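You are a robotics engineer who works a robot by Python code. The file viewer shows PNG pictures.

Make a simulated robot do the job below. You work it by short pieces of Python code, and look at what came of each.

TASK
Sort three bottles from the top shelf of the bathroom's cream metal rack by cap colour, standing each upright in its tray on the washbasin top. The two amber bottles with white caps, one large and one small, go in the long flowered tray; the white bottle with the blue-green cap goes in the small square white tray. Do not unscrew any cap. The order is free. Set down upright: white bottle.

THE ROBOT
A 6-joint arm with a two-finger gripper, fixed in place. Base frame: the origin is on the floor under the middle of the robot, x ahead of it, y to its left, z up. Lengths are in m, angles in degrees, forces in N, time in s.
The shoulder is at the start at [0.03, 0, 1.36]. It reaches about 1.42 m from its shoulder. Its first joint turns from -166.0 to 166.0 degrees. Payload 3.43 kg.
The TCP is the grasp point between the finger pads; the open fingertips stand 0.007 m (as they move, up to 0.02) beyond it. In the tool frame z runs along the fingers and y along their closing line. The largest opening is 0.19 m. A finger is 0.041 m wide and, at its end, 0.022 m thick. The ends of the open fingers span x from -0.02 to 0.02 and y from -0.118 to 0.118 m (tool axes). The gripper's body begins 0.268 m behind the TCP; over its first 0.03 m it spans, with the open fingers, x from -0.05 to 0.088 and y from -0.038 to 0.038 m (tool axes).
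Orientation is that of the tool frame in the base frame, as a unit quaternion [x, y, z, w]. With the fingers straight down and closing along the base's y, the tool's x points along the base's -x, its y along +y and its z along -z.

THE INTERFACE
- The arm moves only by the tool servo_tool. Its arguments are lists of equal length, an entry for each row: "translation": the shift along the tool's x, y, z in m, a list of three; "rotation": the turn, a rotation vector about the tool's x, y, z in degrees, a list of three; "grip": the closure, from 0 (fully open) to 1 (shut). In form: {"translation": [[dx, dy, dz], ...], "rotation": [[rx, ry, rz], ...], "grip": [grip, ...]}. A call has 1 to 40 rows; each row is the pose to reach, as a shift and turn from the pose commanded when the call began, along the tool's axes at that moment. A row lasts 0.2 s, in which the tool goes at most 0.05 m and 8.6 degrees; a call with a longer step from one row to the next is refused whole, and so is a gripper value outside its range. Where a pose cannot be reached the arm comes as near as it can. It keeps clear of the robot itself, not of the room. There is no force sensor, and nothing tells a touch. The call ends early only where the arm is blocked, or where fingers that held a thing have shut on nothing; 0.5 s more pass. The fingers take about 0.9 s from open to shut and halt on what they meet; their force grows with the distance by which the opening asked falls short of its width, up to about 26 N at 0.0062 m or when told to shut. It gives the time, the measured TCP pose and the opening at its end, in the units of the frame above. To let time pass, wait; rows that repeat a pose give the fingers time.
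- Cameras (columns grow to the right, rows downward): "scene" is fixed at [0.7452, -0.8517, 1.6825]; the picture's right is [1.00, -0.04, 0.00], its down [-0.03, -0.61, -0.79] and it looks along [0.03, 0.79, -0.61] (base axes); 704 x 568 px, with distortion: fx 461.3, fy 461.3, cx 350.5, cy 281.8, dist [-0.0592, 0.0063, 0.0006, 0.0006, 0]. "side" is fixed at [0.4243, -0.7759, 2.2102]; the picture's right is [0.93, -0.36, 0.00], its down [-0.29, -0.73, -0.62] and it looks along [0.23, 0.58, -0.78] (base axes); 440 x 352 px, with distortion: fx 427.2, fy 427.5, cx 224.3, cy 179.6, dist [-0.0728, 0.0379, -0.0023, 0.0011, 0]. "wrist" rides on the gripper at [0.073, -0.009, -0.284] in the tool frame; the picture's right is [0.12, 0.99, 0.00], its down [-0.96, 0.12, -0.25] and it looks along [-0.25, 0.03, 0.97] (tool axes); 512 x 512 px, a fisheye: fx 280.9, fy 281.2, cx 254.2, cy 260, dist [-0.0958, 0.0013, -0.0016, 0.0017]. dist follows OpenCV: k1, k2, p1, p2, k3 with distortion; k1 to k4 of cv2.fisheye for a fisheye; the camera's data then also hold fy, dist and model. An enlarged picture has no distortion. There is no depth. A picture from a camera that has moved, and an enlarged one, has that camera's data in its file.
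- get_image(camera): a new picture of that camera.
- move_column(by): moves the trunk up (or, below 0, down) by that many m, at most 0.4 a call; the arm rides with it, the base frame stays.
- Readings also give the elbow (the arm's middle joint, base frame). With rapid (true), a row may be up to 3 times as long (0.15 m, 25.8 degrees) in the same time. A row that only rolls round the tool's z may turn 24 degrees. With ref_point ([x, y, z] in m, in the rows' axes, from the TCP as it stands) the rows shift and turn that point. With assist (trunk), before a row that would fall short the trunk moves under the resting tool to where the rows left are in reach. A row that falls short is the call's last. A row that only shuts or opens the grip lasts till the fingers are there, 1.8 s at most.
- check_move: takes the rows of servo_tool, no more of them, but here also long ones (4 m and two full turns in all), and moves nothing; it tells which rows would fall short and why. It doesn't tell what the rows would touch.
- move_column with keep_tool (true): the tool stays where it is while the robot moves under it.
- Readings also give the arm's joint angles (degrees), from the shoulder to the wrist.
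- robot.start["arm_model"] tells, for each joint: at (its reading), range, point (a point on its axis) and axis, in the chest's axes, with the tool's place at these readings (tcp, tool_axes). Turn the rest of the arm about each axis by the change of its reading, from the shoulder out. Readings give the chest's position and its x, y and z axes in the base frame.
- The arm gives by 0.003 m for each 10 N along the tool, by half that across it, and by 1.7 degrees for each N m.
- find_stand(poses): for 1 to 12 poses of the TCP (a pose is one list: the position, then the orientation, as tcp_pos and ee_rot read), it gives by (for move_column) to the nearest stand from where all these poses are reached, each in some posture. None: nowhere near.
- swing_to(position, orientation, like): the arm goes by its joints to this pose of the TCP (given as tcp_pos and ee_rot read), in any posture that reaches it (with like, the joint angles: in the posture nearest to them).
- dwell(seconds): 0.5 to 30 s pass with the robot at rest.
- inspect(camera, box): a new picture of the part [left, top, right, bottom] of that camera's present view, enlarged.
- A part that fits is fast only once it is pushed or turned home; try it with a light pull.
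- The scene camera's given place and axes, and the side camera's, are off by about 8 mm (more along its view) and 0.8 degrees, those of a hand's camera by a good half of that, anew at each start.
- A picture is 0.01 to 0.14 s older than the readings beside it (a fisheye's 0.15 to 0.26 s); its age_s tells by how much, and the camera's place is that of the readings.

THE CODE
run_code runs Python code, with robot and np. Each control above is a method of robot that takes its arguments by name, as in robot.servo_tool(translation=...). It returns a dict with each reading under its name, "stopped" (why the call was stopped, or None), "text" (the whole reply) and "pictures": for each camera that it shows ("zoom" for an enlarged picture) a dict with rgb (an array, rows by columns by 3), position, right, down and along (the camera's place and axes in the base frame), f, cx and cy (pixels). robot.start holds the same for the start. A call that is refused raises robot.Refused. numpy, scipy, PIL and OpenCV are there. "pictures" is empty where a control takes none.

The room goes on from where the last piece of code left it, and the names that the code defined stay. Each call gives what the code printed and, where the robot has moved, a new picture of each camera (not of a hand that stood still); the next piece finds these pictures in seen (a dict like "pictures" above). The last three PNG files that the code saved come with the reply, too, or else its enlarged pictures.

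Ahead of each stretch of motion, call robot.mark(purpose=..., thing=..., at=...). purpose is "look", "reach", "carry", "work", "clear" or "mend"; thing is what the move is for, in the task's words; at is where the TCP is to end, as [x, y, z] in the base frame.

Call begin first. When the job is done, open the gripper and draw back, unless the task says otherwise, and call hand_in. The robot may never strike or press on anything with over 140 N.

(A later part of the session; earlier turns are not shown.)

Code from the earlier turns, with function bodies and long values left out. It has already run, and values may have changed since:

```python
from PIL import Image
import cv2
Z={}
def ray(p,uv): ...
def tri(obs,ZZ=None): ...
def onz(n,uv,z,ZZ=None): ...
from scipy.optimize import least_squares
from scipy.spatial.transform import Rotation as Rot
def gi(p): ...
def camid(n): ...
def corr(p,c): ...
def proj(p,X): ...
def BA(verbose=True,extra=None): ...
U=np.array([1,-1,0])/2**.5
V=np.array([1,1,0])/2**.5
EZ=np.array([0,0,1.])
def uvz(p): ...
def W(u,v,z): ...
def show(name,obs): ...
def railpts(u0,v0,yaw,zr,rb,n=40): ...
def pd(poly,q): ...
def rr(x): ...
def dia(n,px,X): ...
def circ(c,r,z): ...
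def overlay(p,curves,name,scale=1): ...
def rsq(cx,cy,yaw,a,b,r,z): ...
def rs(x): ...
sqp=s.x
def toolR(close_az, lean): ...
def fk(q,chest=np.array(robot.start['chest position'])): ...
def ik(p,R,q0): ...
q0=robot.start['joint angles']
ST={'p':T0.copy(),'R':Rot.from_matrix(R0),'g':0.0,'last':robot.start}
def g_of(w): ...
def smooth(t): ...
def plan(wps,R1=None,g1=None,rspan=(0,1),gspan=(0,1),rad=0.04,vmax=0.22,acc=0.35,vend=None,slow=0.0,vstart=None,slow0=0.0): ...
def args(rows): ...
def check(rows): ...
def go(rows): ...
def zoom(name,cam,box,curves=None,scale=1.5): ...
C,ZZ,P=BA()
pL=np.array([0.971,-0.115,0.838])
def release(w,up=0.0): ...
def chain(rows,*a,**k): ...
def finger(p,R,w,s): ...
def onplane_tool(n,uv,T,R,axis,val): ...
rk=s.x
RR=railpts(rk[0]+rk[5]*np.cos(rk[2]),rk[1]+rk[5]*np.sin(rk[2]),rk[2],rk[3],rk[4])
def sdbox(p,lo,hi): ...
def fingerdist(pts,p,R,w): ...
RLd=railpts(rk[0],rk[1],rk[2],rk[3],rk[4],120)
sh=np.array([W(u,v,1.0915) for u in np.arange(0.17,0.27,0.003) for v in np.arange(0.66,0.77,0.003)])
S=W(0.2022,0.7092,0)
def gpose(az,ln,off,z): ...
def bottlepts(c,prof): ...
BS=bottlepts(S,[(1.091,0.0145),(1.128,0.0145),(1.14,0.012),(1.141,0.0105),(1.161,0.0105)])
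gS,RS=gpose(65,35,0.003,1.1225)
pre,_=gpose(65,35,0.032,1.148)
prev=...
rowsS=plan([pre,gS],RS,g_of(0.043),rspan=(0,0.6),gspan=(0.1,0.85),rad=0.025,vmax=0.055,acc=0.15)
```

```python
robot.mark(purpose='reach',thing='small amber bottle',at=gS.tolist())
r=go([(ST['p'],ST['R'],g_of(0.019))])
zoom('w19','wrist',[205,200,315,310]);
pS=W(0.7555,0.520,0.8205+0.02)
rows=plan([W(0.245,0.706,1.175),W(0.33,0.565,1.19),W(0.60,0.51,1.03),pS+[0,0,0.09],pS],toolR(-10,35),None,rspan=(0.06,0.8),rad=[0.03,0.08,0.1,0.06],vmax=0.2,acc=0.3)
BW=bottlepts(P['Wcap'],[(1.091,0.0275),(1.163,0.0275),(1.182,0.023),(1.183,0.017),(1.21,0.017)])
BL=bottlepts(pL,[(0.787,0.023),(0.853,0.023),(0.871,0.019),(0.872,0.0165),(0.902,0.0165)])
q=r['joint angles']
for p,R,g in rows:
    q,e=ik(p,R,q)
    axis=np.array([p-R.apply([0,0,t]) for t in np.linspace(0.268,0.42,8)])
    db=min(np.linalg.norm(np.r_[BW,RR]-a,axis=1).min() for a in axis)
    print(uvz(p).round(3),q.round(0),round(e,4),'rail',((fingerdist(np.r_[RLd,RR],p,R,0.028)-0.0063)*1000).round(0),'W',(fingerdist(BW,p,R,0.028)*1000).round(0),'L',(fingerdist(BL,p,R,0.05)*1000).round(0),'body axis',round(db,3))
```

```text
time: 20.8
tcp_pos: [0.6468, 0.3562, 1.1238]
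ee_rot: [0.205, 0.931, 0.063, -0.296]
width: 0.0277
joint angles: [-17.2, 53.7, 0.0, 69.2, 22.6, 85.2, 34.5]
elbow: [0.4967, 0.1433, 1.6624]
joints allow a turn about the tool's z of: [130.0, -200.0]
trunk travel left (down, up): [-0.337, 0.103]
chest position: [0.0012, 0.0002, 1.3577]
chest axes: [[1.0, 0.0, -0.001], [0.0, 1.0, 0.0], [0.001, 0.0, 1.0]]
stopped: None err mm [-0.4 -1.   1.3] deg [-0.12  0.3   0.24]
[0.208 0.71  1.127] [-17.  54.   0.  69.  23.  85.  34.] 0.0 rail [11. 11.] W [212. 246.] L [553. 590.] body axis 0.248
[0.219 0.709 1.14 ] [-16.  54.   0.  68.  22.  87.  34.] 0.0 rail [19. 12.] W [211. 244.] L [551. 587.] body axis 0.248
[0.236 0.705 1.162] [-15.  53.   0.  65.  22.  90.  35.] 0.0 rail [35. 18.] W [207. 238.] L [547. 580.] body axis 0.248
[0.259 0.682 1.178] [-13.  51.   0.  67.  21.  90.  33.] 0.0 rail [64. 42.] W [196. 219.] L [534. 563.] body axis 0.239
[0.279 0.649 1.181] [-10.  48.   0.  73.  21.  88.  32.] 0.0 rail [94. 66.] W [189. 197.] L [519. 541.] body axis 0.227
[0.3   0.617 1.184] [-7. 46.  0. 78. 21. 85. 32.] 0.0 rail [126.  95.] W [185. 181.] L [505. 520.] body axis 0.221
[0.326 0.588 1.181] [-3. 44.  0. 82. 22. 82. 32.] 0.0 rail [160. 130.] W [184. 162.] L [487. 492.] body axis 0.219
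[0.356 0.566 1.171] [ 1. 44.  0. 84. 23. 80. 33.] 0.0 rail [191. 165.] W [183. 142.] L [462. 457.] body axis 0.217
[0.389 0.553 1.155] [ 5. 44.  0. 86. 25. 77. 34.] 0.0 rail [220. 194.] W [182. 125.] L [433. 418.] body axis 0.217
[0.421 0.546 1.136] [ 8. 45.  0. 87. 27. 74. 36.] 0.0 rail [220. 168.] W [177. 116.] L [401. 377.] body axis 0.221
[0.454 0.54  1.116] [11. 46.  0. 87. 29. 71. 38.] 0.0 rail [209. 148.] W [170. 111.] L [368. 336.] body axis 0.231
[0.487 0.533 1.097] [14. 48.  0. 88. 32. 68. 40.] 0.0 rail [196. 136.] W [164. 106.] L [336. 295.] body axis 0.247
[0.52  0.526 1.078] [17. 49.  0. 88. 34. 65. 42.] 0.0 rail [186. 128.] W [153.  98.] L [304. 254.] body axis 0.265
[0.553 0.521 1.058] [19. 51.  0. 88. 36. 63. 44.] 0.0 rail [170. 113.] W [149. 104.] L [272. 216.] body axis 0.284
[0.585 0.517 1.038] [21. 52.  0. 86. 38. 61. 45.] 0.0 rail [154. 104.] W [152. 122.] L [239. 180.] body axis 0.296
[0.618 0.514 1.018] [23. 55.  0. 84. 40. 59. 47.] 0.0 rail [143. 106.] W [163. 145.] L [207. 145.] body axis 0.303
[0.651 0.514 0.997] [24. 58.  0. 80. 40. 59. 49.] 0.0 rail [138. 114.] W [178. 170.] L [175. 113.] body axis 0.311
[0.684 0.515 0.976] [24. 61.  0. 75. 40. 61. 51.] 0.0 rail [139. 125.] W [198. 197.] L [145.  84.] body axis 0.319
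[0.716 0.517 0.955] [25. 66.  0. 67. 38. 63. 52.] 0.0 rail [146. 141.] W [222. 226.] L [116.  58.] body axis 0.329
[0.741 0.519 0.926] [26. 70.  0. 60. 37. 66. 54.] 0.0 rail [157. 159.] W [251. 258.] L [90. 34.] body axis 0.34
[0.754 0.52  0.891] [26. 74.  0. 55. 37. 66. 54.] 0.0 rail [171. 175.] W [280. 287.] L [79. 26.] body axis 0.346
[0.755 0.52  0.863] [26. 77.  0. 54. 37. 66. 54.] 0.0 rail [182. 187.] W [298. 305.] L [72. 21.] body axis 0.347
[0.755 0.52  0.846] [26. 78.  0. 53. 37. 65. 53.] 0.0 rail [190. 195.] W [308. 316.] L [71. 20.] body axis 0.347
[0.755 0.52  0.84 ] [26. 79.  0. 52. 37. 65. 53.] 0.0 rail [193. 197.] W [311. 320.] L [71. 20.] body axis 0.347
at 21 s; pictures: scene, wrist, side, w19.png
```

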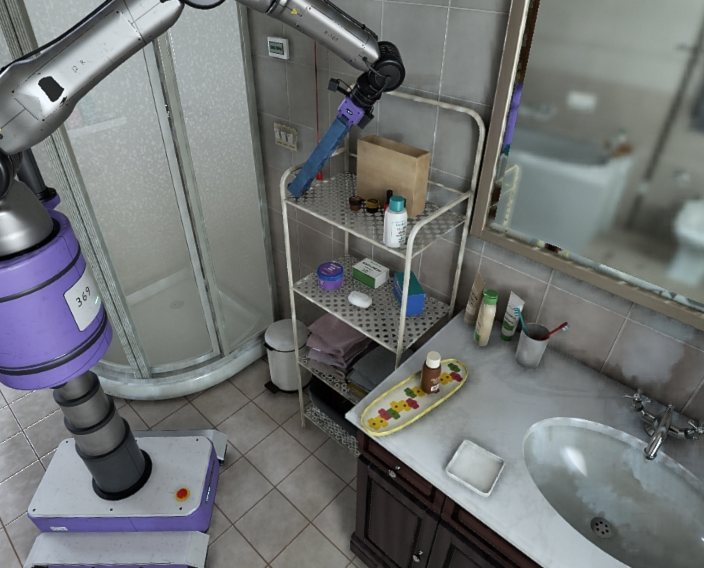

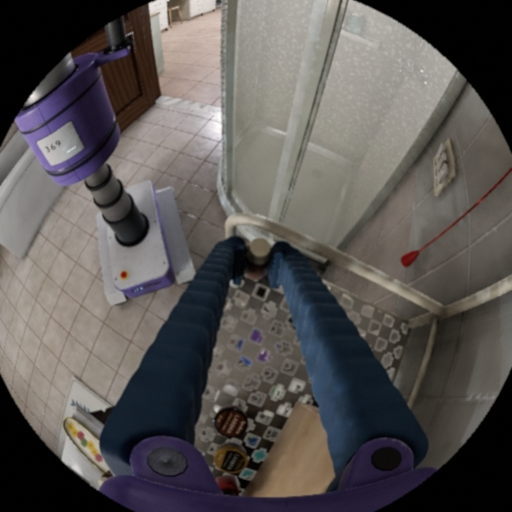

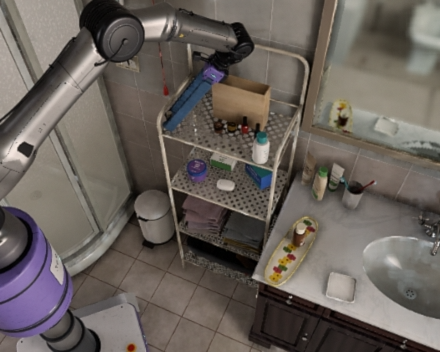

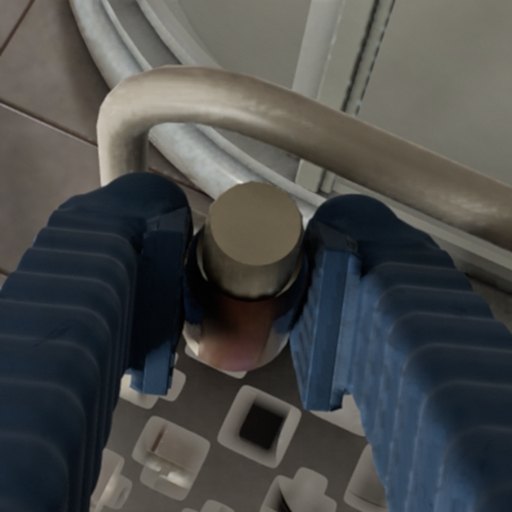

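```python
def ortho(n,z,u0=0.68,u1=0.85,v0=0.39,v1=0.75,res=0.0005):
    uu,vv=np.meshgrid(np.arange(u0,u1,res),np.arange(v1,v0,-res))
    X=uu[...,None]*U+vv[...,None]*V+z*EZ
    pp=proj(ZZ[n],X.reshape(-1,3)).reshape(uu.shape+(2,)).astype(np.float32)
    return cv2.remap(Z[n]['rgb'],pp[...,0],pp[...,1],cv2.INTER_LINEAR)
def rimcent(im,row):
    px=im[row-2:row+3].astype(float).mean(0);y=(px[:,0]+px[:,1])/2-px[:,2];m=(y>30)&(px[:,1]>0.8*px[:,0])
    ii=np.where(m)[0]
    if len(ii)==0:return None
    gr=np.split(ii,np.where(np.diff(ii)>2)[0]+1);return [(round(0.68+g[0]*0.0005,4),round(0.68+g[-1]*0.0005,4)) for g in (gr[0],gr[-1])]
for z in(0.79,0.795,0.80):
    for v in(0.48,0.51):
        print(z,v,{n:rimcent(ortho(n,z),int((0.75-v)/0.0005)) for n in('w15','s9','w3')})
Image.fromarray(np.concatenate([ortho(n,0.795) for n in('w15','s3','d3','w3')],1)).save('o1.png')
```

```text
0.79 0.48 {'w15': [(np.float64(0.6965), np.float64(0.7005)), (np.float64(0.79), np.float64(0.795))], 's9': [(np.float64(0.696), np.float64(0.7065)), (np.float64(0.7915), np.float64(0.8))], 'w3': [(np.float64(0.691), np.float64(0.702)), (np.float64(0.7875), np.float64(0.796))]}
0.79 0.51 {'w15': [(np.float64(0.699), np.float64(0.703)), (np.float64(0.7975), np.float64(0.8015))], 's9': [(np.float64(0.6985), np.float64(0.7095)), (np.float64(0.7985), np.float64(0.807))], 'w3': [(np.float64(0.6935), np.float64(0.705)), (np.float64(0.794), np.float64(0.8035))]}
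0.795 0.48 {'w15': [(np.float64(0.6965), np.float64(0.7005)), (np.float64(0.7885), np.float64(0.7935))], 's9': [(np.float64(0.699), np.float64(0.709)), (np.float64(0.794), np.float64(0.803))], 'w3': [(np.float64(0.687), np.float64(0.698)), (np.float64(0.783), np.float64(0.7915))]}
0.795 0.51 {'w15': [(np.float64(0.699), np.float64(0.7025)), (np.float64(0.7955), np.float64(0.8))], 's9': [(np.float64(0.7015), np.float64(0.7125)), (np.float64(0.801), np.float64(0.8095))], 'w3': [(np.float64(0.6895), np.float64(0.701)), (np.float64(0.7895), np.float64(0.799))]}
0.8 0.48 {'w15': [(np.float64(0.6965), np.float64(0.7005)), (np.float64(0.787), np.float64(0.792))], 's9': [(np.float64(0.7015), np.float64(0.7115)), (np.float64(0.797), np.float64(0.8055))], 'w3': [(np.float64(0.683), np.float64(0.6945)), (np.float64(0.7785), np.float64(0.787))]}
0.8 0.51 {'w15': [(np.float64(0.6985), np.float64(0.7025)), (np.float64(0.794), np.float64(0.798))], 's9': [(np.float64(0.7045), np.float64(0.715)), (np.float64(0.804), np.float64(0.812))], 'w3': [(np.float64(0.6855), np.float64(0.697)), (np.float64(0.785), np.float64(0.7945))]}
at 21 s; pictures: o1.png
```

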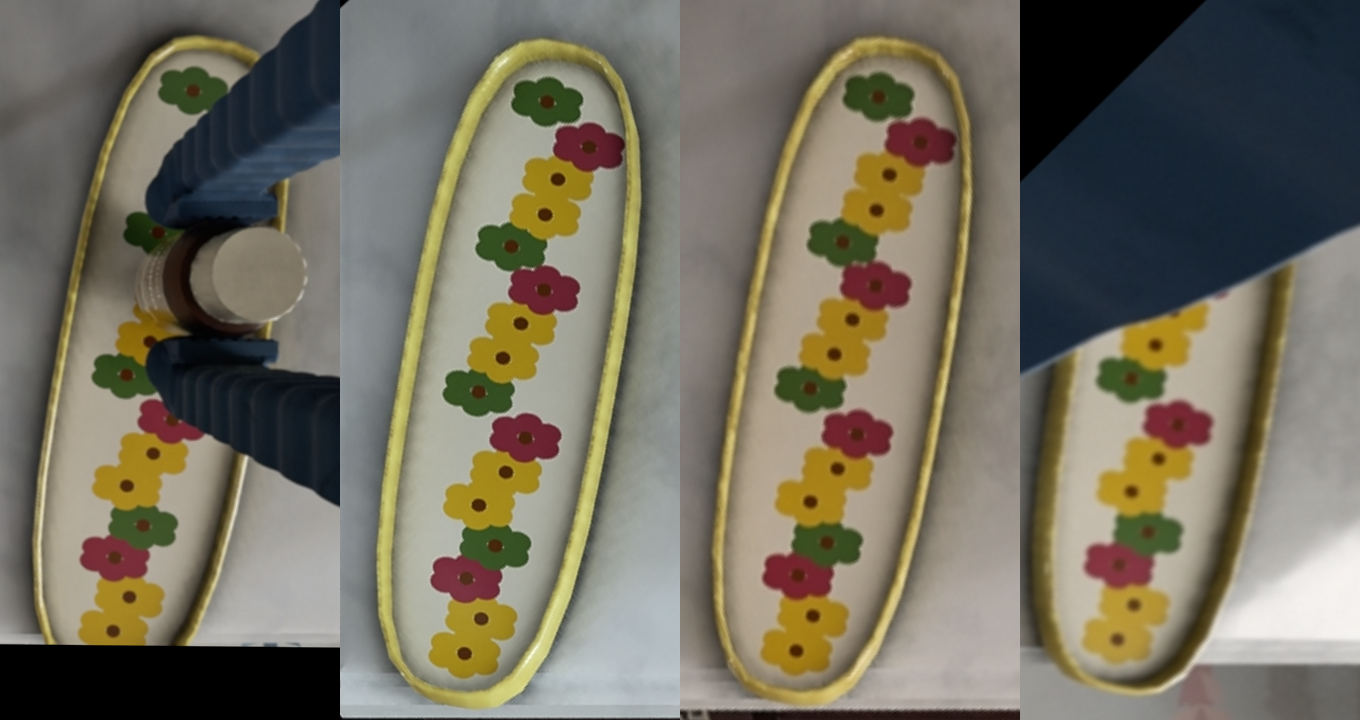

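```python
pS=W(0.753,0.517,0.8188)
rows=plan([W(0.247,0.708,1.172),W(0.33,0.565,1.19),W(0.60,0.51,1.03),pS+[0,0,0.11],pS],toolR(-5,35),None,rspan=(0.06,0.8),rad=[0.03,0.08,0.1,0.06],vmax=0.22,acc=0.3,vend=0.03,slow=0.008,vstart=0.08,slow0=0.025)
c=check(rows)
robot.mark(purpose='carry',thing='small amber bottle',at=pS.tolist())
r=go(rows)
zoom('w20','wrist',[205,200,315,310])
zoom('s19','scene',[375,360,450,430]);zoom('d13','side',[262,220,322,280]);
```

```text
24 rows; every row is in reach
time: 25.9
tcp_pos: [0.8969, -0.1677, 0.8191]
ee_rot: [0.704, 0.643, 0.224, -0.203]
width: 0.0277
joint angles: [25.7, 82.2, 0.0, 46.0, 35.2, 69.5, 51.6]
elbow: [0.5437, -0.2472, 1.3892]
joints allow a turn about the tool's z of: [120.0, -220.0]
trunk travel left (down, up): [-0.337, 0.103]
chest position: [0.0015, -0.0, 1.3576]
chest axes: [[1.0, 0.0, -0.0012], [0.0, 1.0, 0.0001], [0.0012, -0.0001, 1.0]]
stopped: None err mm [-1.1 -0.8  0.3] deg [ 0.17 -0.14 -0.23]
at 26 s; pictures: scene, wrist, side, w20.png, s19.png, d13.png
```

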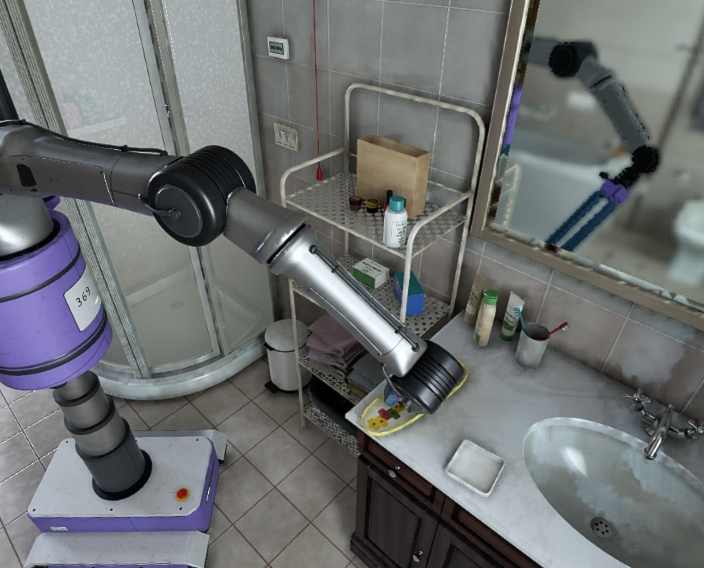

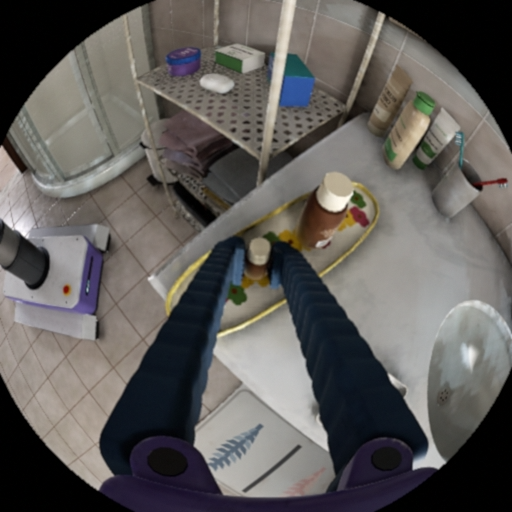

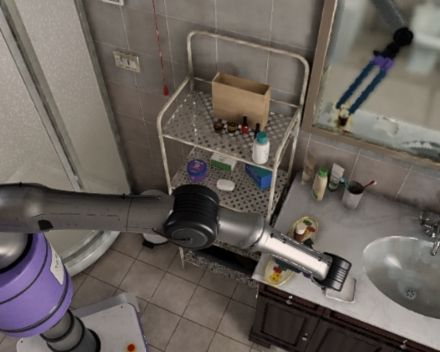

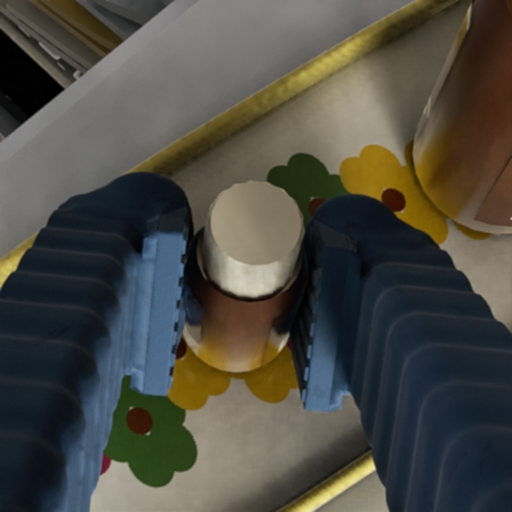

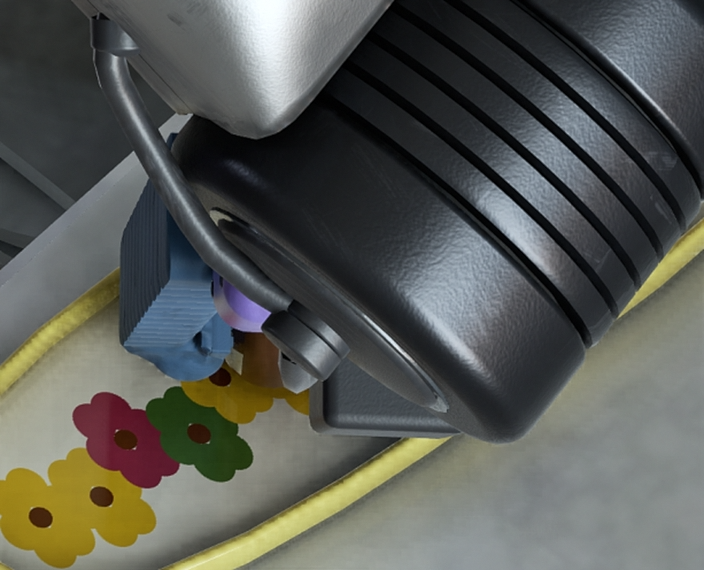

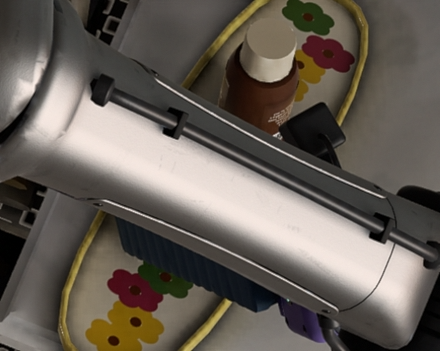

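```python
zoom('w21','wrist',[215,160,395,320])
print(proj(ZZ['w21'],pL+[0,0,0.063]))
show('fl3',{'w20':(139,420),'w15':(88,218),'s13':(119,528),'w3':(379,178)})
show('fl8',{'w20':(393,200),'w16':(163,203),'s13':(265,397),'w3':(432,232)})
show('fl3 wrist',{'w20':(139,420),'w15':(88,218)})
show('Lcap now',{'s16':(318,138),'d13':(270,39),'w16':(247,351)})
show('Lcap before',{'s12':(317,183),'w14':(247,351)});
```

```text
[320.02801781 114.75699256]
fl3 [ 0.8748 -0.1907  0.7839] uvz [0.7534 0.4837 0.7839] [0.7, 0.5, 0.6, 0.4]
fl8 [ 0.945  -0.1258  0.7833] uvz [0.7572 0.5793 0.7833] [1.1, 0.5, 0.6, 1.4]
fl3 wrist [ 0.8748 -0.1909  0.7818] uvz [0.7536 0.4836 0.7818] [0.0, 0.0]
Lcap now [ 0.9725 -0.1141  0.8987] uvz [0.7684 0.607  0.8987] [0.4, 0.4, 0.1]
Lcap before [0.6928 0.3169 1.2052] uvz [0.2658 0.714  1.2052] [0.0, 0.0]
at 26 s; pictures: w21.png
```

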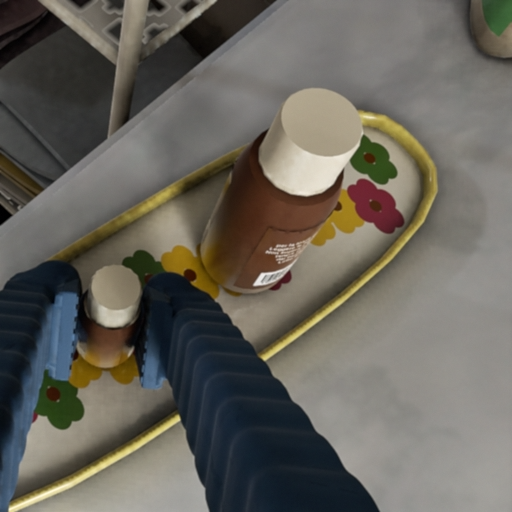

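```python
pS2=pS-[0,0,0.0015]
robot.mark(purpose='carry',thing='small amber bottle',at=pS2.tolist())
r=go([(pS2,ST['R'],ST['g'])])
back=pS2-ST['R'].apply([0,0,0.06])+[0,0,0.035]
rows=chain(release(0.048),[back],vmax=0.18,acc=0.4)
robot.mark(purpose='clear',thing='small amber bottle',at=back.tolist())
r=go(rows)
zoom('w22','wrist',[215,140,395,320])
s=least_squares(rs,sqp,x_scale=0.01);sqp=s.x;print('square tray',sqp.round(4))
nb=show('nailB',{'d4':(178,53),'w13':(287,310)})
NB=bottlepts(nb,[(1.091,0.016),(1.128,0.016),(1.135,0.009),(1.162,0.009)])
gW=np.array([P['Wcap'][0],P['Wcap'][1],1.148])+0.002*U;RW=toolR(45,-22)
preW=gW-RW.apply([0,0,0.09])
rowsW=plan([W(0.72,0.46,1.03),W(0.53,0.56,1.27),preW-RW.apply([0,0,0.06]),preW],RW,g_of(0.085),rspan=(0.05,0.85),gspan=(0.2,0.7),rad=[0.08,0.1,0.05],vmax=0.22,acc=0.4)
q=r['joint angles']
for p,R,g in rowsW+[(gW,RW,g_of(0.075))]:
    q,e=ik(p,R,q);w=0.19*(1-g)
    axis=np.array([p-R.apply([x,0,t]) for t in np.linspace(0.268,0.42,8) for x in(0,-0.07)])
    db=min(np.linalg.norm(np.r_[BW,RR]-a,axis=1).min() for a in axis)
    print(uvz(p).round(3),q.round(0),round(e,4),'rail',((fingerdist(RR,p,R,w)-0.0063)*1000).round(0),'W',(fingerdist(BW,p,R,w)*1000).round(0),'NB',(fingerdist(NB,p,R,w)*1000).round(0),'body',round(db,3))
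```

```text
time: 26.4
tcp_pos: [0.8979, -0.1688, 0.8185]
ee_rot: [0.703, 0.643, 0.222, -0.204]
width: 0.0277
joint angles: [25.6, 82.5, 0.0, 45.5, 35.0, 69.8, 51.9]
elbow: [0.5429, -0.2454, 1.3914]
joints allow a turn about the tool's z of: [120.0, -220.0]
trunk travel left (down, up): [-0.337, 0.103]
chest position: [0.0013, -0.0, 1.3577]
chest axes: [[1.0, 0.0, -0.0011], [0.0, 1.0, 0.0], [0.0011, 0.0, 1.0]]
stopped: None err mm [-0.1 -1.9  1.2] deg [ 0.13  0.07 -0.08]
time: 28.3
tcp_pos: [0.8944, -0.202, 0.9021]
ee_rot: [0.703, 0.645, 0.221, -0.203]
width: 0.0475
joint angles: [27.4, 77.2, 0.0, 45.9, 33.2, 74.7, 53.4]
elbow: [0.5308, -0.261, 1.444]
joints allow a turn about the tool's z of: [120.0, -220.0]
trunk travel left (down, up): [-0.337, 0.103]
chest position: [0.0012, 0.0001, 1.3576]
chest axes: [[1.0, 0.0, -0.001], [0.0, 1.0, 0.0], [0.001, 0.0, 1.0]]
stopped: None err mm [-0.6 -0.8  0.7] deg [-0.08  0.03  0.08]
square tray [ 1.0353 -0.34   -0.6705  0.0498  0.01    0.7909]
nailB [0.9188 0.1847 1.1622] uvz [0.5191 0.7803 1.1622] [0.5, 0.5]
[0.772 0.489 0.909] [27. 77.  0. 47. 33. 74. 53.] 0.0 rail [205. 203.] W [297. 303.] NB [390. 391.] body 0.327
[0.763 0.484 0.93 ] [28. 73.  0. 51. 34. 73. 52.] 0.0 rail [202. 197.] W [284. 288.] NB [380. 379.] body 0.328
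[0.748 0.476 0.965] [27. 68.  0. 58. 33. 71. 51.] 0.0 rail [203. 191.] W [265. 264.] NB [366. 361.] body 0.33
[0.729 0.47  1.004] [26. 62.  0. 65. 31. 68. 49.] 0.0 rail [203. 182.] W [247. 238.] NB [352. 340.] body 0.326
[0.707 0.472 1.042] [24. 56.  0. 72. 28. 64. 48.] 0.0 rail [199. 166.] W [230. 209.] NB [338. 316.] body 0.318
[0.684 0.479 1.074] [21. 50.  0. 78. 23. 60. 47.] 0.0 rail [193. 146.] W [213. 181.] NB [323. 290.] body 0.297
[0.663 0.49  1.101] [17. 45.  0. 83. 19. 56. 48.] 0.0 rail [186. 122.] W [200. 156.] NB [309. 265.] body 0.28
[0.643 0.5   1.127] [13. 41.  0. 87. 13. 52. 50.] 0.0 rail [182. 101.] W [190. 131.] NB [298. 240.] body 0.271
[0.624 0.511 1.152] [ 9. 37.  0. 91.  7. 49. 53.] 0.0 rail [179.  87.] W [182. 106.] NB [288. 218.] body 0.272
[0.603 0.521 1.178] [ 4. 33.  0. 94. -0. 46. 57.] 0.0 rail [180.  84.] W [174.  84.] NB [281. 200.] body 0.282
[0.581 0.533 1.205] [-0. 30.  0. 97. -8. 45. 62.] 0.0 rail [183.  92.] W [169.  70.] NB [276. 182.] body 0.3
[0.557 0.551 1.235] [ -6.  27.   0.  99. -16.  45.  67.] 0.0 rail [186. 104.] W [164.  57.] NB [267. 165.] body 0.321
[0.536 0.579 1.261] [-11.  26.   0.  98. -22.  47.  72.] 0.0 rail [185. 119.] W [148.  55.] NB [249. 151.] body 0.339
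[0.522 0.617 1.277] [-15.  27.   0.  94. -25.  50.  75.] 0.0 rail [174. 129.] W [122.  56.] NB [221. 134.] body 0.348
[0.516 0.66  1.281] [-17.  30.   0.  89. -24.  53.  75.] 0.0 rail [157. 134.] W [93. 62.] NB [187. 112.] body 0.348
[0.522 0.69  1.261] [-18.  34.   0.  85. -24.  54.  76.] 0.0 rail [128. 115.] W [57. 53.] NB [150.  81.] body 0.326
[0.53  0.693 1.239] [-17.  35.   0.  85. -25.  52.  76.] 0.0 rail [107.  94.] W [38. 38.] NB [136.  60.] body 0.302
[0.533 0.693 1.231] [-17.  36.   0.  85. -25.  51.  77.] 0.0 rail [100.  87.] W [34. 34.] NB [133.  53.] body 0.294
[0.567 0.693 1.148] [-15.  41.   0.  87. -28.  44.  78.] 0.0 rail [38. 36.] W [9. 9.] NB [114.  24.] body 0.204
at 28 s; pictures: scene, wrist, side, w22.png
```

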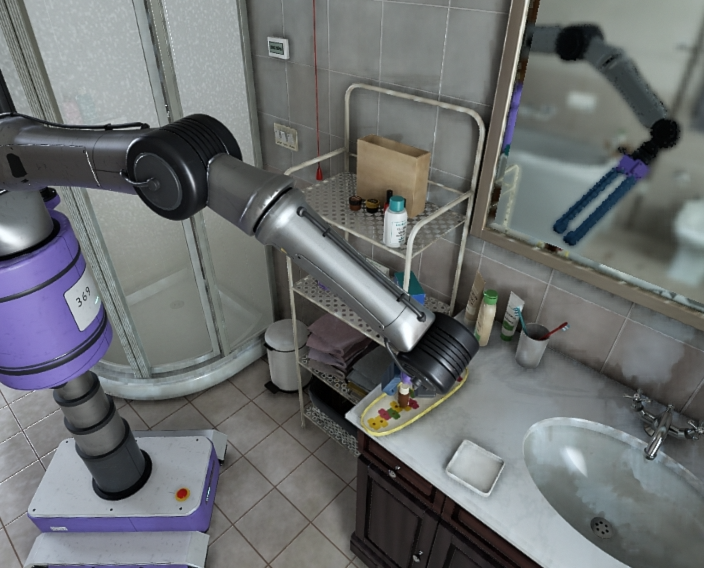

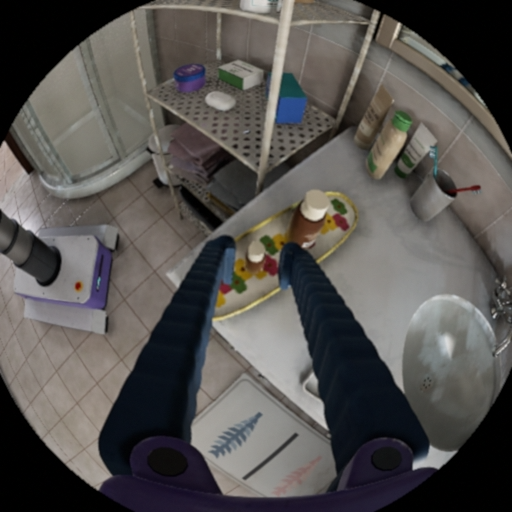

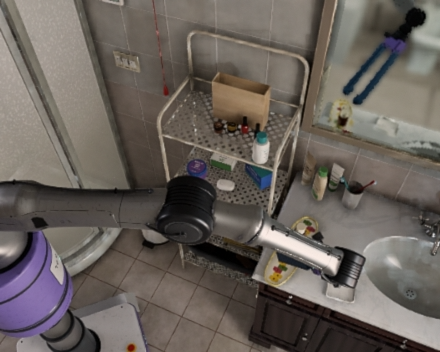

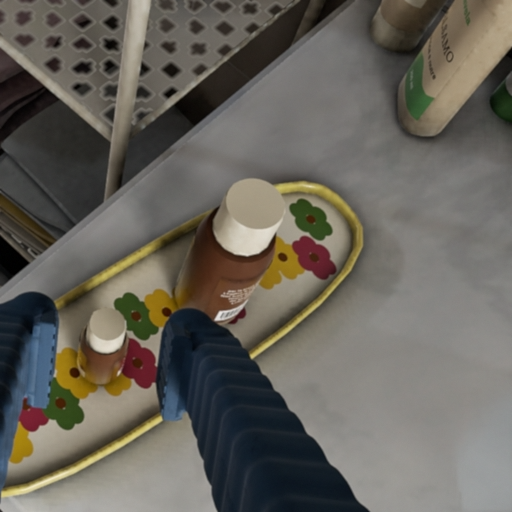

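```python
c=check(rowsW)
robot.mark(purpose='reach',thing='white bottle',at=gW.tolist())
r=go(rowsW)
zoom('w23','wrist',[190,190,340,330])
zoom('s20','scene',[345,165,445,260]);zoom('s21','scene',[355,340,475,440])
print(proj(ZZ['w23'],P['Wcap']))
```

```text
18 rows; every row is in reach
time: 32.3
tcp_pos: [0.8674, 0.1119, 1.2312]
ee_rot: [0.376, 0.907, -0.072, 0.176]
width: 0.0829
joint angles: [-16.9, 35.3, 0.0, 85.3, -24.9, 51.4, 76.3]
elbow: [0.3804, 0.1088, 1.8005]
joints allow a turn about the tool's z of: [90.0, -250.0]
trunk travel left (down, up): [-0.337, 0.103]
chest position: [0.0011, -0.0, 1.3577]
chest axes: [[1.0, 0.0, -0.001], [0.0, 1.0, 0.0001], [0.001, -0.0001, 1.0]]
stopped: None err mm [ 0.5 -0.9 -0.2] deg [ 0.13 -0.02 -0.01]
[214.63397954 296.93093505]
at 32 s; pictures: scene, wrist, side, w23.png, s20.png, s21.png
```

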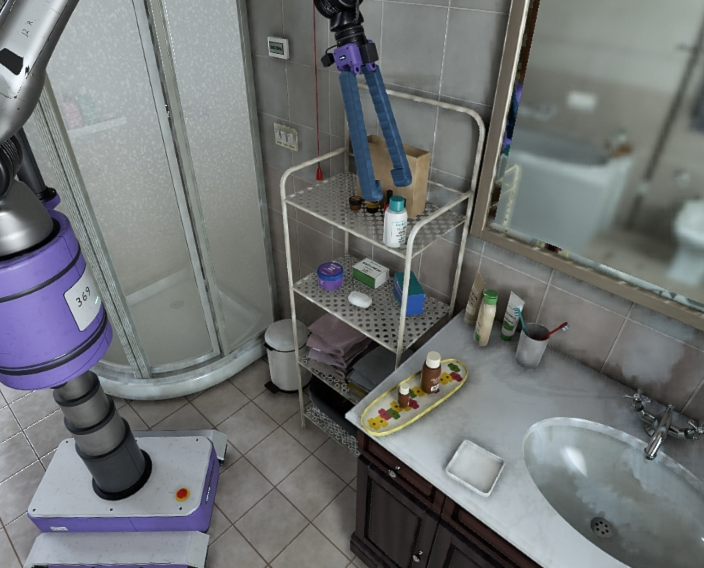

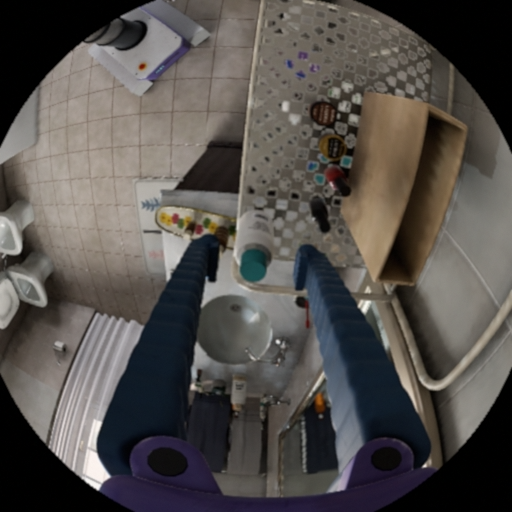

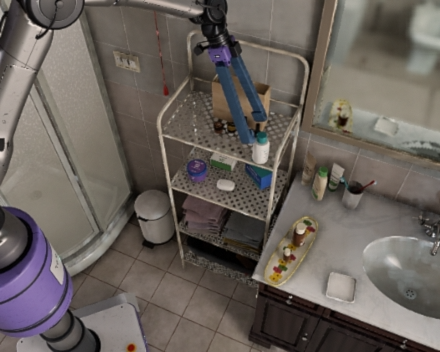

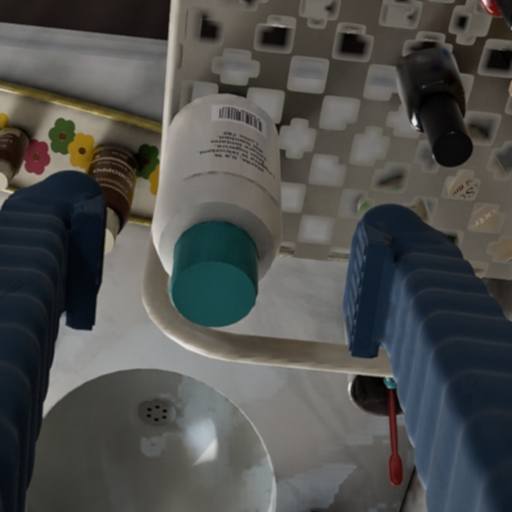

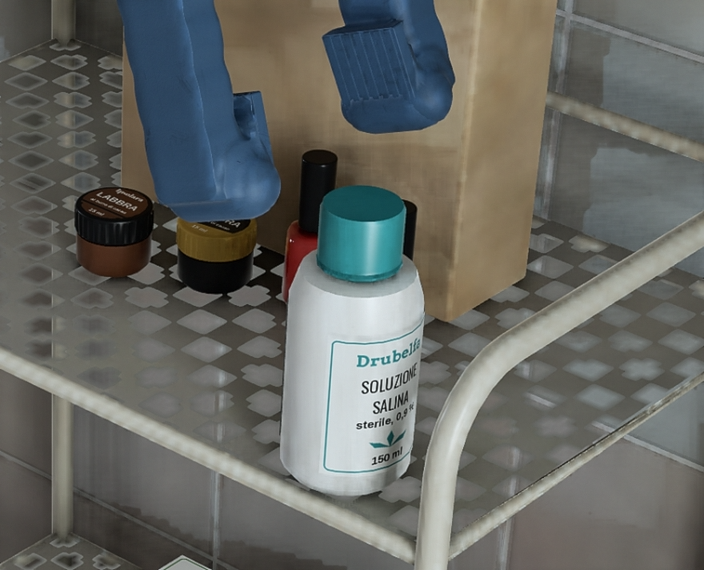

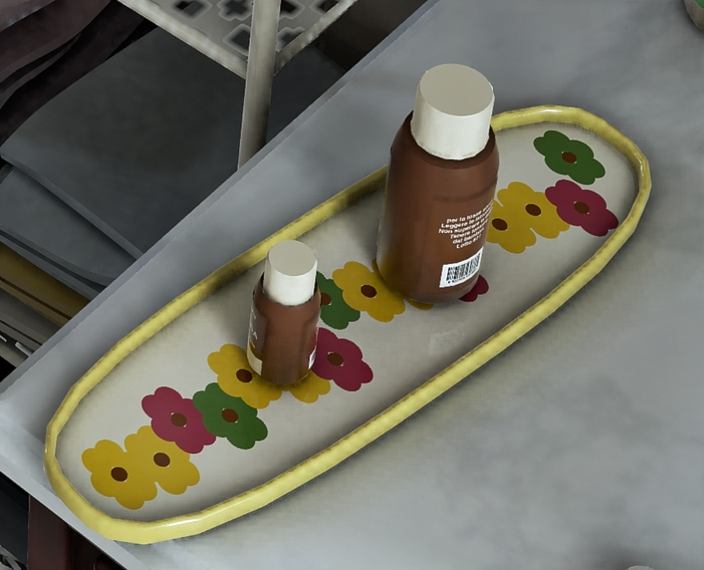

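```python
gW=gW-0.0012*V-0.0005*U
rows=plan([gW],None,g_of(0.075),vmax=0.14,acc=0.3)
rows.append((gW,rows[-1][1],g_of(0.044)))
robot.mark(purpose='reach',thing='white bottle',at=gW.tolist())
r=go(rows);zW=r['tcp_pos'][2]
zoom('w24','wrist',[190,190,340,340])
zoom('s22','scene',[345,165,445,260]);
pW=np.array([sqp[0],sqp[1],0.856])+0.0015*U
rows=plan([gW+[0,0,0.045]-0.002*V,W(0.60,0.56,1.18),pW+[0,0,0.17]-0.02*U,pW],None,None,rad=[0.03,0.08,0.1],vmax=0.22,acc=0.33)
q=r['joint angles']
for p,R,g in rows:
    q,e=ik(p,R,q);w=0.055;J=fk(q)[2]
    axis=np.array([p-R.apply([x,0,t]) for t in np.linspace(0.268,0.42,8) for x in(0,-0.07)]+[J[4]*t+J[5]*(1-t) for t in np.linspace(0,1,6)])
    db=min(np.linalg.norm(RR-a,axis=1).min() for a in axis)
    print(uvz(p).round(3),q.round(0),round(e,4),'rail',((fingerdist(RR,p,R,w)-0.0063)*1000).round(0),'L',round(np.linalg.norm(BL-(p-[0,0,0.057]),axis=1).min(),3),'body',round(db,3))
```

```text
time: 34.3
tcp_pos: [0.8895, 0.0881, 1.1477]
ee_rot: [0.376, 0.907, -0.073, 0.173]
width: 0.0522
joint angles: [-14.7, 40.8, 0.0, 86.6, -27.2, 44.5, 77.9]
elbow: [0.4268, 0.1052, 1.7636]
joints allow a turn about the tool's z of: [90.0, -250.0]
trunk travel left (down, up): [-0.337, 0.103]
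chest position: [0.0013, 0.0001, 1.3576]
chest axes: [[1.0, 0.0, -0.0011], [0.0, 1.0, 0.0], [0.0011, 0.0, 1.0]]
stopped: None err mm [-0.  -0.4 -0.3] deg [ 0.15  0.34 -0.06]
[0.566 0.691 1.154] [-15.  41.   0.  87. -27.  45.  78.] 0.0 rail [36. 35.] L 0.282 body 0.288
[0.567 0.69  1.172] [-15.  40.   0.  86. -27.  46.  77.] 0.0 rail [41. 32.] L 0.294 body 0.303
[0.572 0.669 1.19 ] [-14.  37.   0.  88. -26.  46.  76.] 0.0 rail [56. 32.] L 0.3 body 0.318
[0.582 0.629 1.187] [-11.  35.   0.  93. -27.  43.  75.] 0.0 rail [78. 28.] L 0.286 body 0.316
[0.598 0.591 1.18 ] [ -9.  34.   0.  97. -28.  39.  74.] 0.0 rail [107.  36.] L 0.271 body 0.314
[0.627 0.563 1.168] [ -5.  34.   0.  98. -29.  37.  72.] 0.0 rail [128.  47.] L 0.248 body 0.303
[0.663 0.548 1.153] [ -2.  36.   0.  97. -28.  35.  69.] 0.0 rail [142.  59.] L 0.22 body 0.286
[0.701 0.54  1.136] [  0.  39.   0.  94. -28.  35.  66.] 0.0 rail [155.  81.] L 0.194 body 0.263
[0.739 0.533 1.119] [  3.  41.   0.  91. -27.  34.  63.] 0.0 rail [175. 107.] L 0.173 body 0.243
[0.777 0.526 1.103] [  5.  44.   0.  87. -25.  34.  59.] 0.0 rail [199. 134.] L 0.158 body 0.23
[0.815 0.518 1.086] [  7.  48.   0.  82. -24.  35.  56.] 0.0 rail [220. 162.] L 0.153 body 0.223
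[0.854 0.511 1.07 ] [  9.  51.   0.  78. -22.  36.  52.] 0.0 rail [243. 191.] L 0.157 body 0.225
[0.891 0.504 1.051] [ 11.  54.   0.  72. -21.  37.  49.] 0.0 rail [266. 219.] L 0.17 body 0.232
[0.923 0.498 1.025] [ 12.  58.   0.  67. -19.  37.  46.] 0.0 rail [284. 240.] L 0.185 body 0.239
[0.947 0.494 0.99 ] [ 13.  62.   0.  63. -19.  37.  45.] 0.0 rail [292. 251.] L 0.197 body 0.244
[0.961 0.492 0.951] [ 14.  66.   0.  60. -19.  37.  44.] 0.0 rail [293. 253.] L 0.205 body 0.244
[0.968 0.492 0.91 ] [ 14.  70.   0.  57. -19.  35.  45.] 0.0 rail [293. 252.] L 0.207 body 0.238
[0.971 0.492 0.88 ] [ 14.  72.   0.  56. -20.  35.  45.] 0.0 rail [294. 254.] L 0.21 body 0.233
[0.973 0.492 0.862] [ 14.  74.   0.  55. -20.  34.  45.] 0.0 rail [296. 256.] L 0.212 body 0.229
[0.974 0.492 0.856] [ 14.  74.   0.  54. -20.  34.  45.] 0.0 rail [296. 257.] L 0.212 body 0.228
at 34 s; pictures: scene, wrist, side, w24.png, s22.png
```

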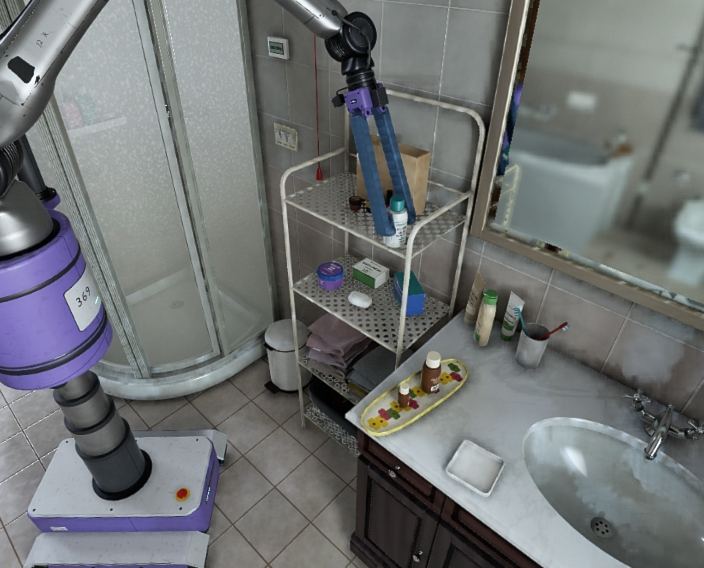

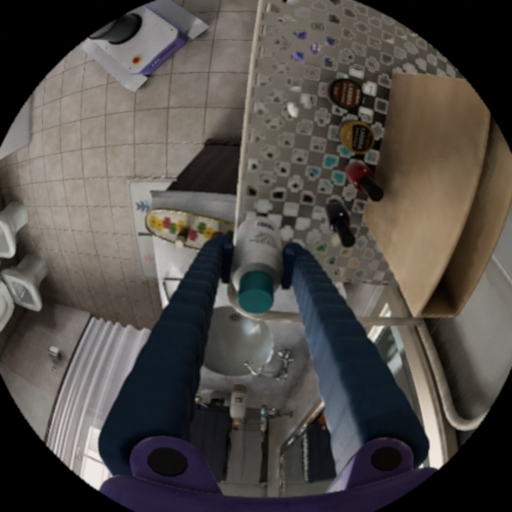

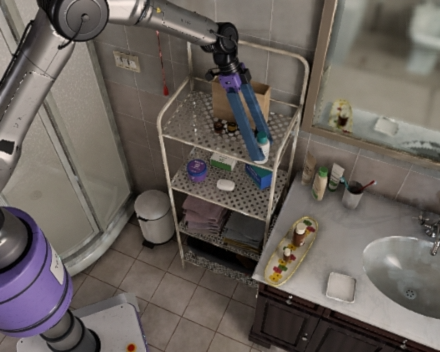

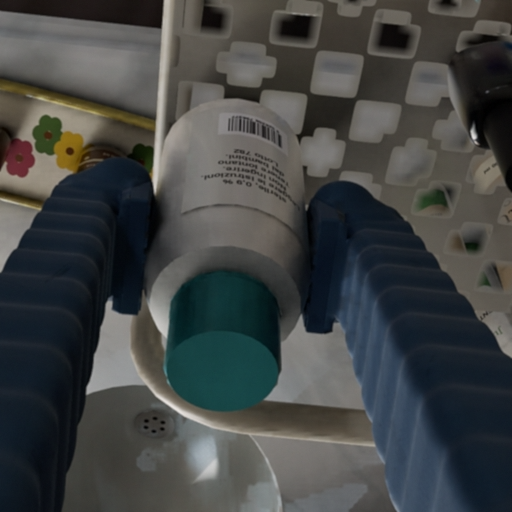

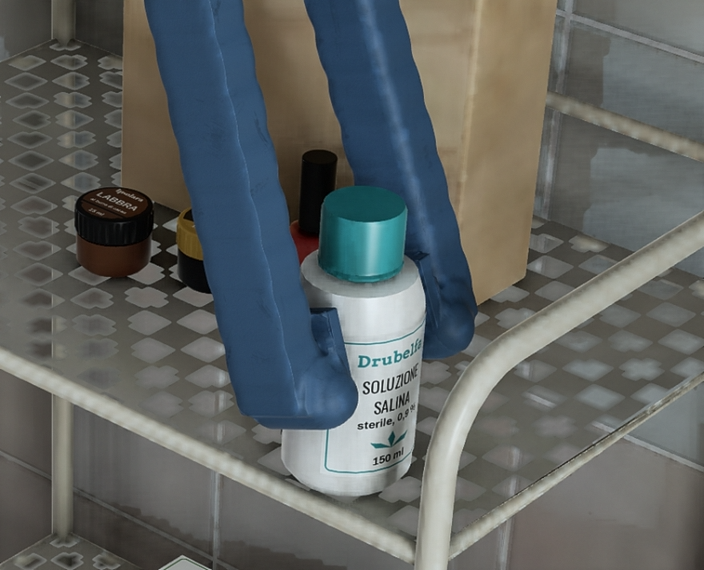

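```python
rows=plan([gW+[0,0,0.045]-0.002*V,W(0.58,0.555,1.185),pW+[0,0,0.17]-0.02*U,pW],None,None,rad=[0.03,0.075,0.1],vmax=0.22,acc=0.3)
c=check(rows)
robot.mark(purpose='carry',thing='white bottle',at=[float(pW[0]),float(pW[1]),0.835])
r=go(rows)
zoom('w25','wrist',[190,190,340,340])
zoom('s23','scene',[430,400,530,505]);zoom('d14','side',[310,245,375,310]);
```

```text
20 rows; every row is in reach
time: 38.6
tcp_pos: [1.0367, -0.3412, 0.8562]
ee_rot: [0.376, 0.907, -0.076, 0.174]
width: 0.0522
joint angles: [14.4, 73.9, 0.0, 54.1, -20.0, 34.6, 45.4]
elbow: [0.5711, -0.14, 1.473]
joints allow a turn about the tool's z of: [120.0, -210.0]
trunk travel left (down, up): [-0.337, 0.103]
chest position: [0.0028, -0.0008, 1.3584]
chest axes: [[1.0, 0.0, -0.0014], [0.0, 1.0, 0.0], [0.0014, 0.0, 1.0]]
stopped: None err mm [ 0.3 -0.1  0.2] deg [-0.2   0.36 -0.11]
at 39 s; pictures: scene, wrist, side, w25.png, s23.png, d14.png
```

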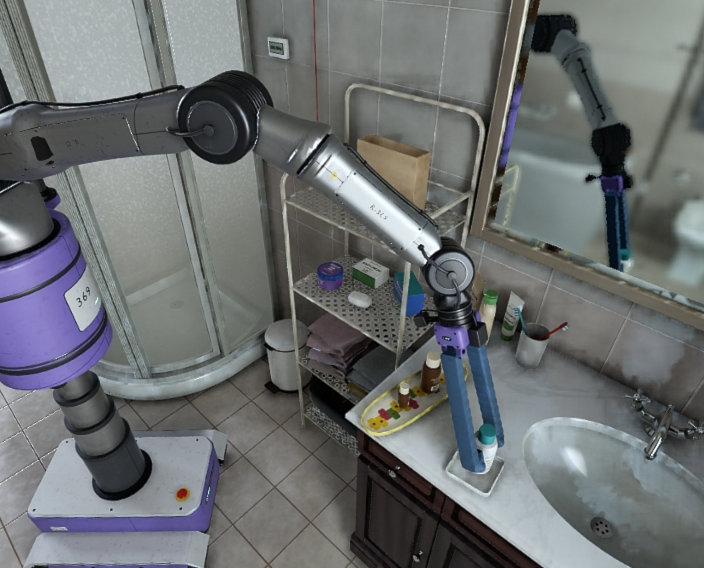

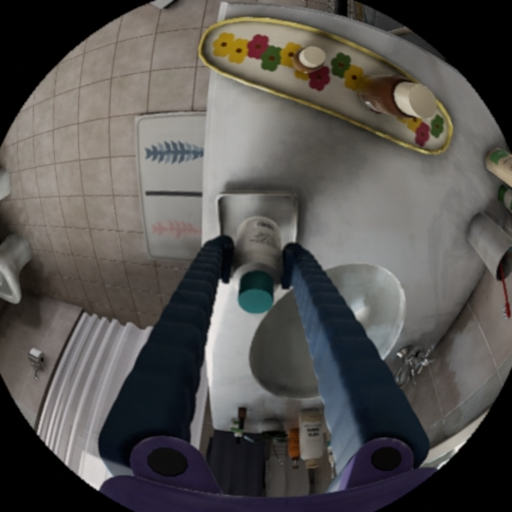

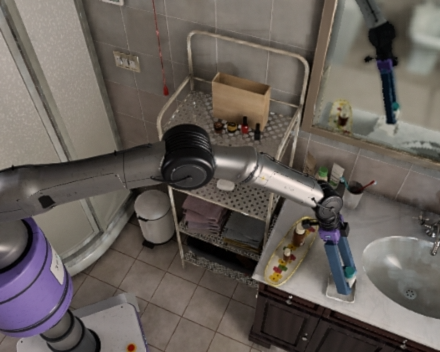

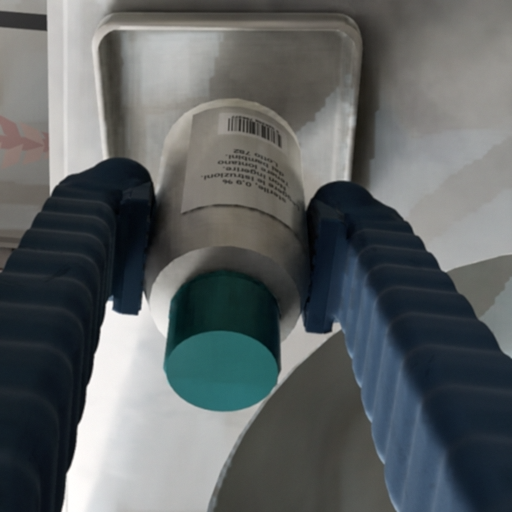

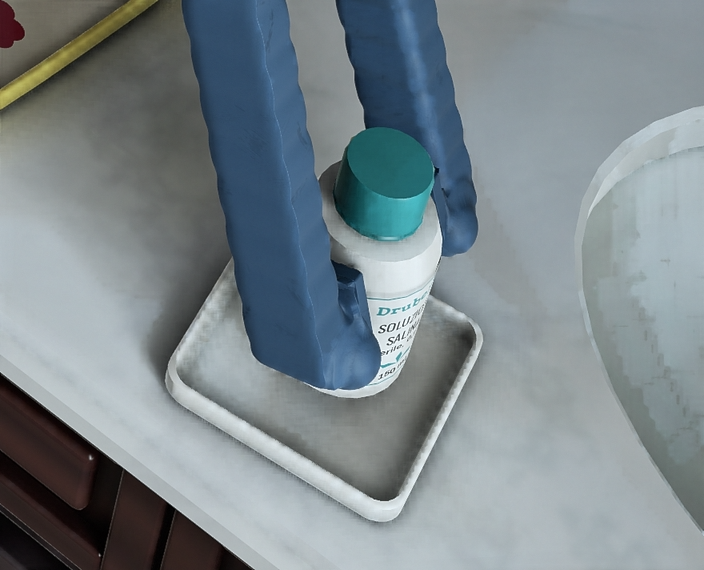

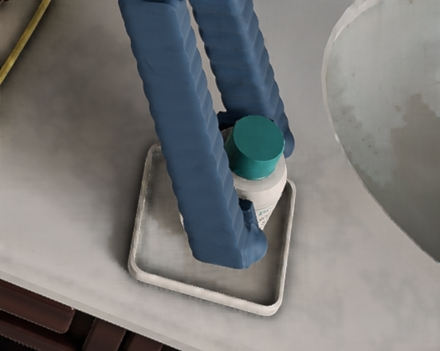

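```python
cW=show('Wcap now',{'s23':(391,163),'d14':(259,137),'w25':(222,371)})
show('Wcap before',{'s22':(364,203),'w24':(222,371)})
cur=[rsq(*sqp[:4],sqp[3],sqp[4],sqp[5]),rsq(*sqp[:3],0.045,0.045,0.008,0.778),circ(cW,0.024,0.778)]
overlay(ZZ['w25'],cur,'o1',1.5);overlay(ZZ['s23'],cur,'o2',1.3)
zoom('w26','wrist',[205,180,310,260])
for uv in((230,12),(230,24),(230,30)):print([uvz(onz('w25',uv,z,ZZ)).round(4) for z in(0.791,0.775)])
print(uvz(np.r_[sqp[:2],0]))
```

```text
Wcap now [ 1.0376 -0.3394  0.9171] uvz [0.9737 0.4937 0.9171] [0.6, 0.8, 1.2]
Wcap before [0.8897 0.089  1.2108] uvz [0.5662 0.692  1.2108] [0.0, 0.0]
[array([0.9179, 0.4852, 0.791 ]), array([0.9242, 0.4854, 0.775 ])]
[array([0.9224, 0.4857, 0.791 ]), array([0.929 , 0.4859, 0.775 ])]
[array([0.9247, 0.486 , 0.791 ]), array([0.9314, 0.4862, 0.775 ])]
[0.97251646 0.4916322  0.        ]
at 39 s; pictures: o1.png, o2.png, w26.png
```

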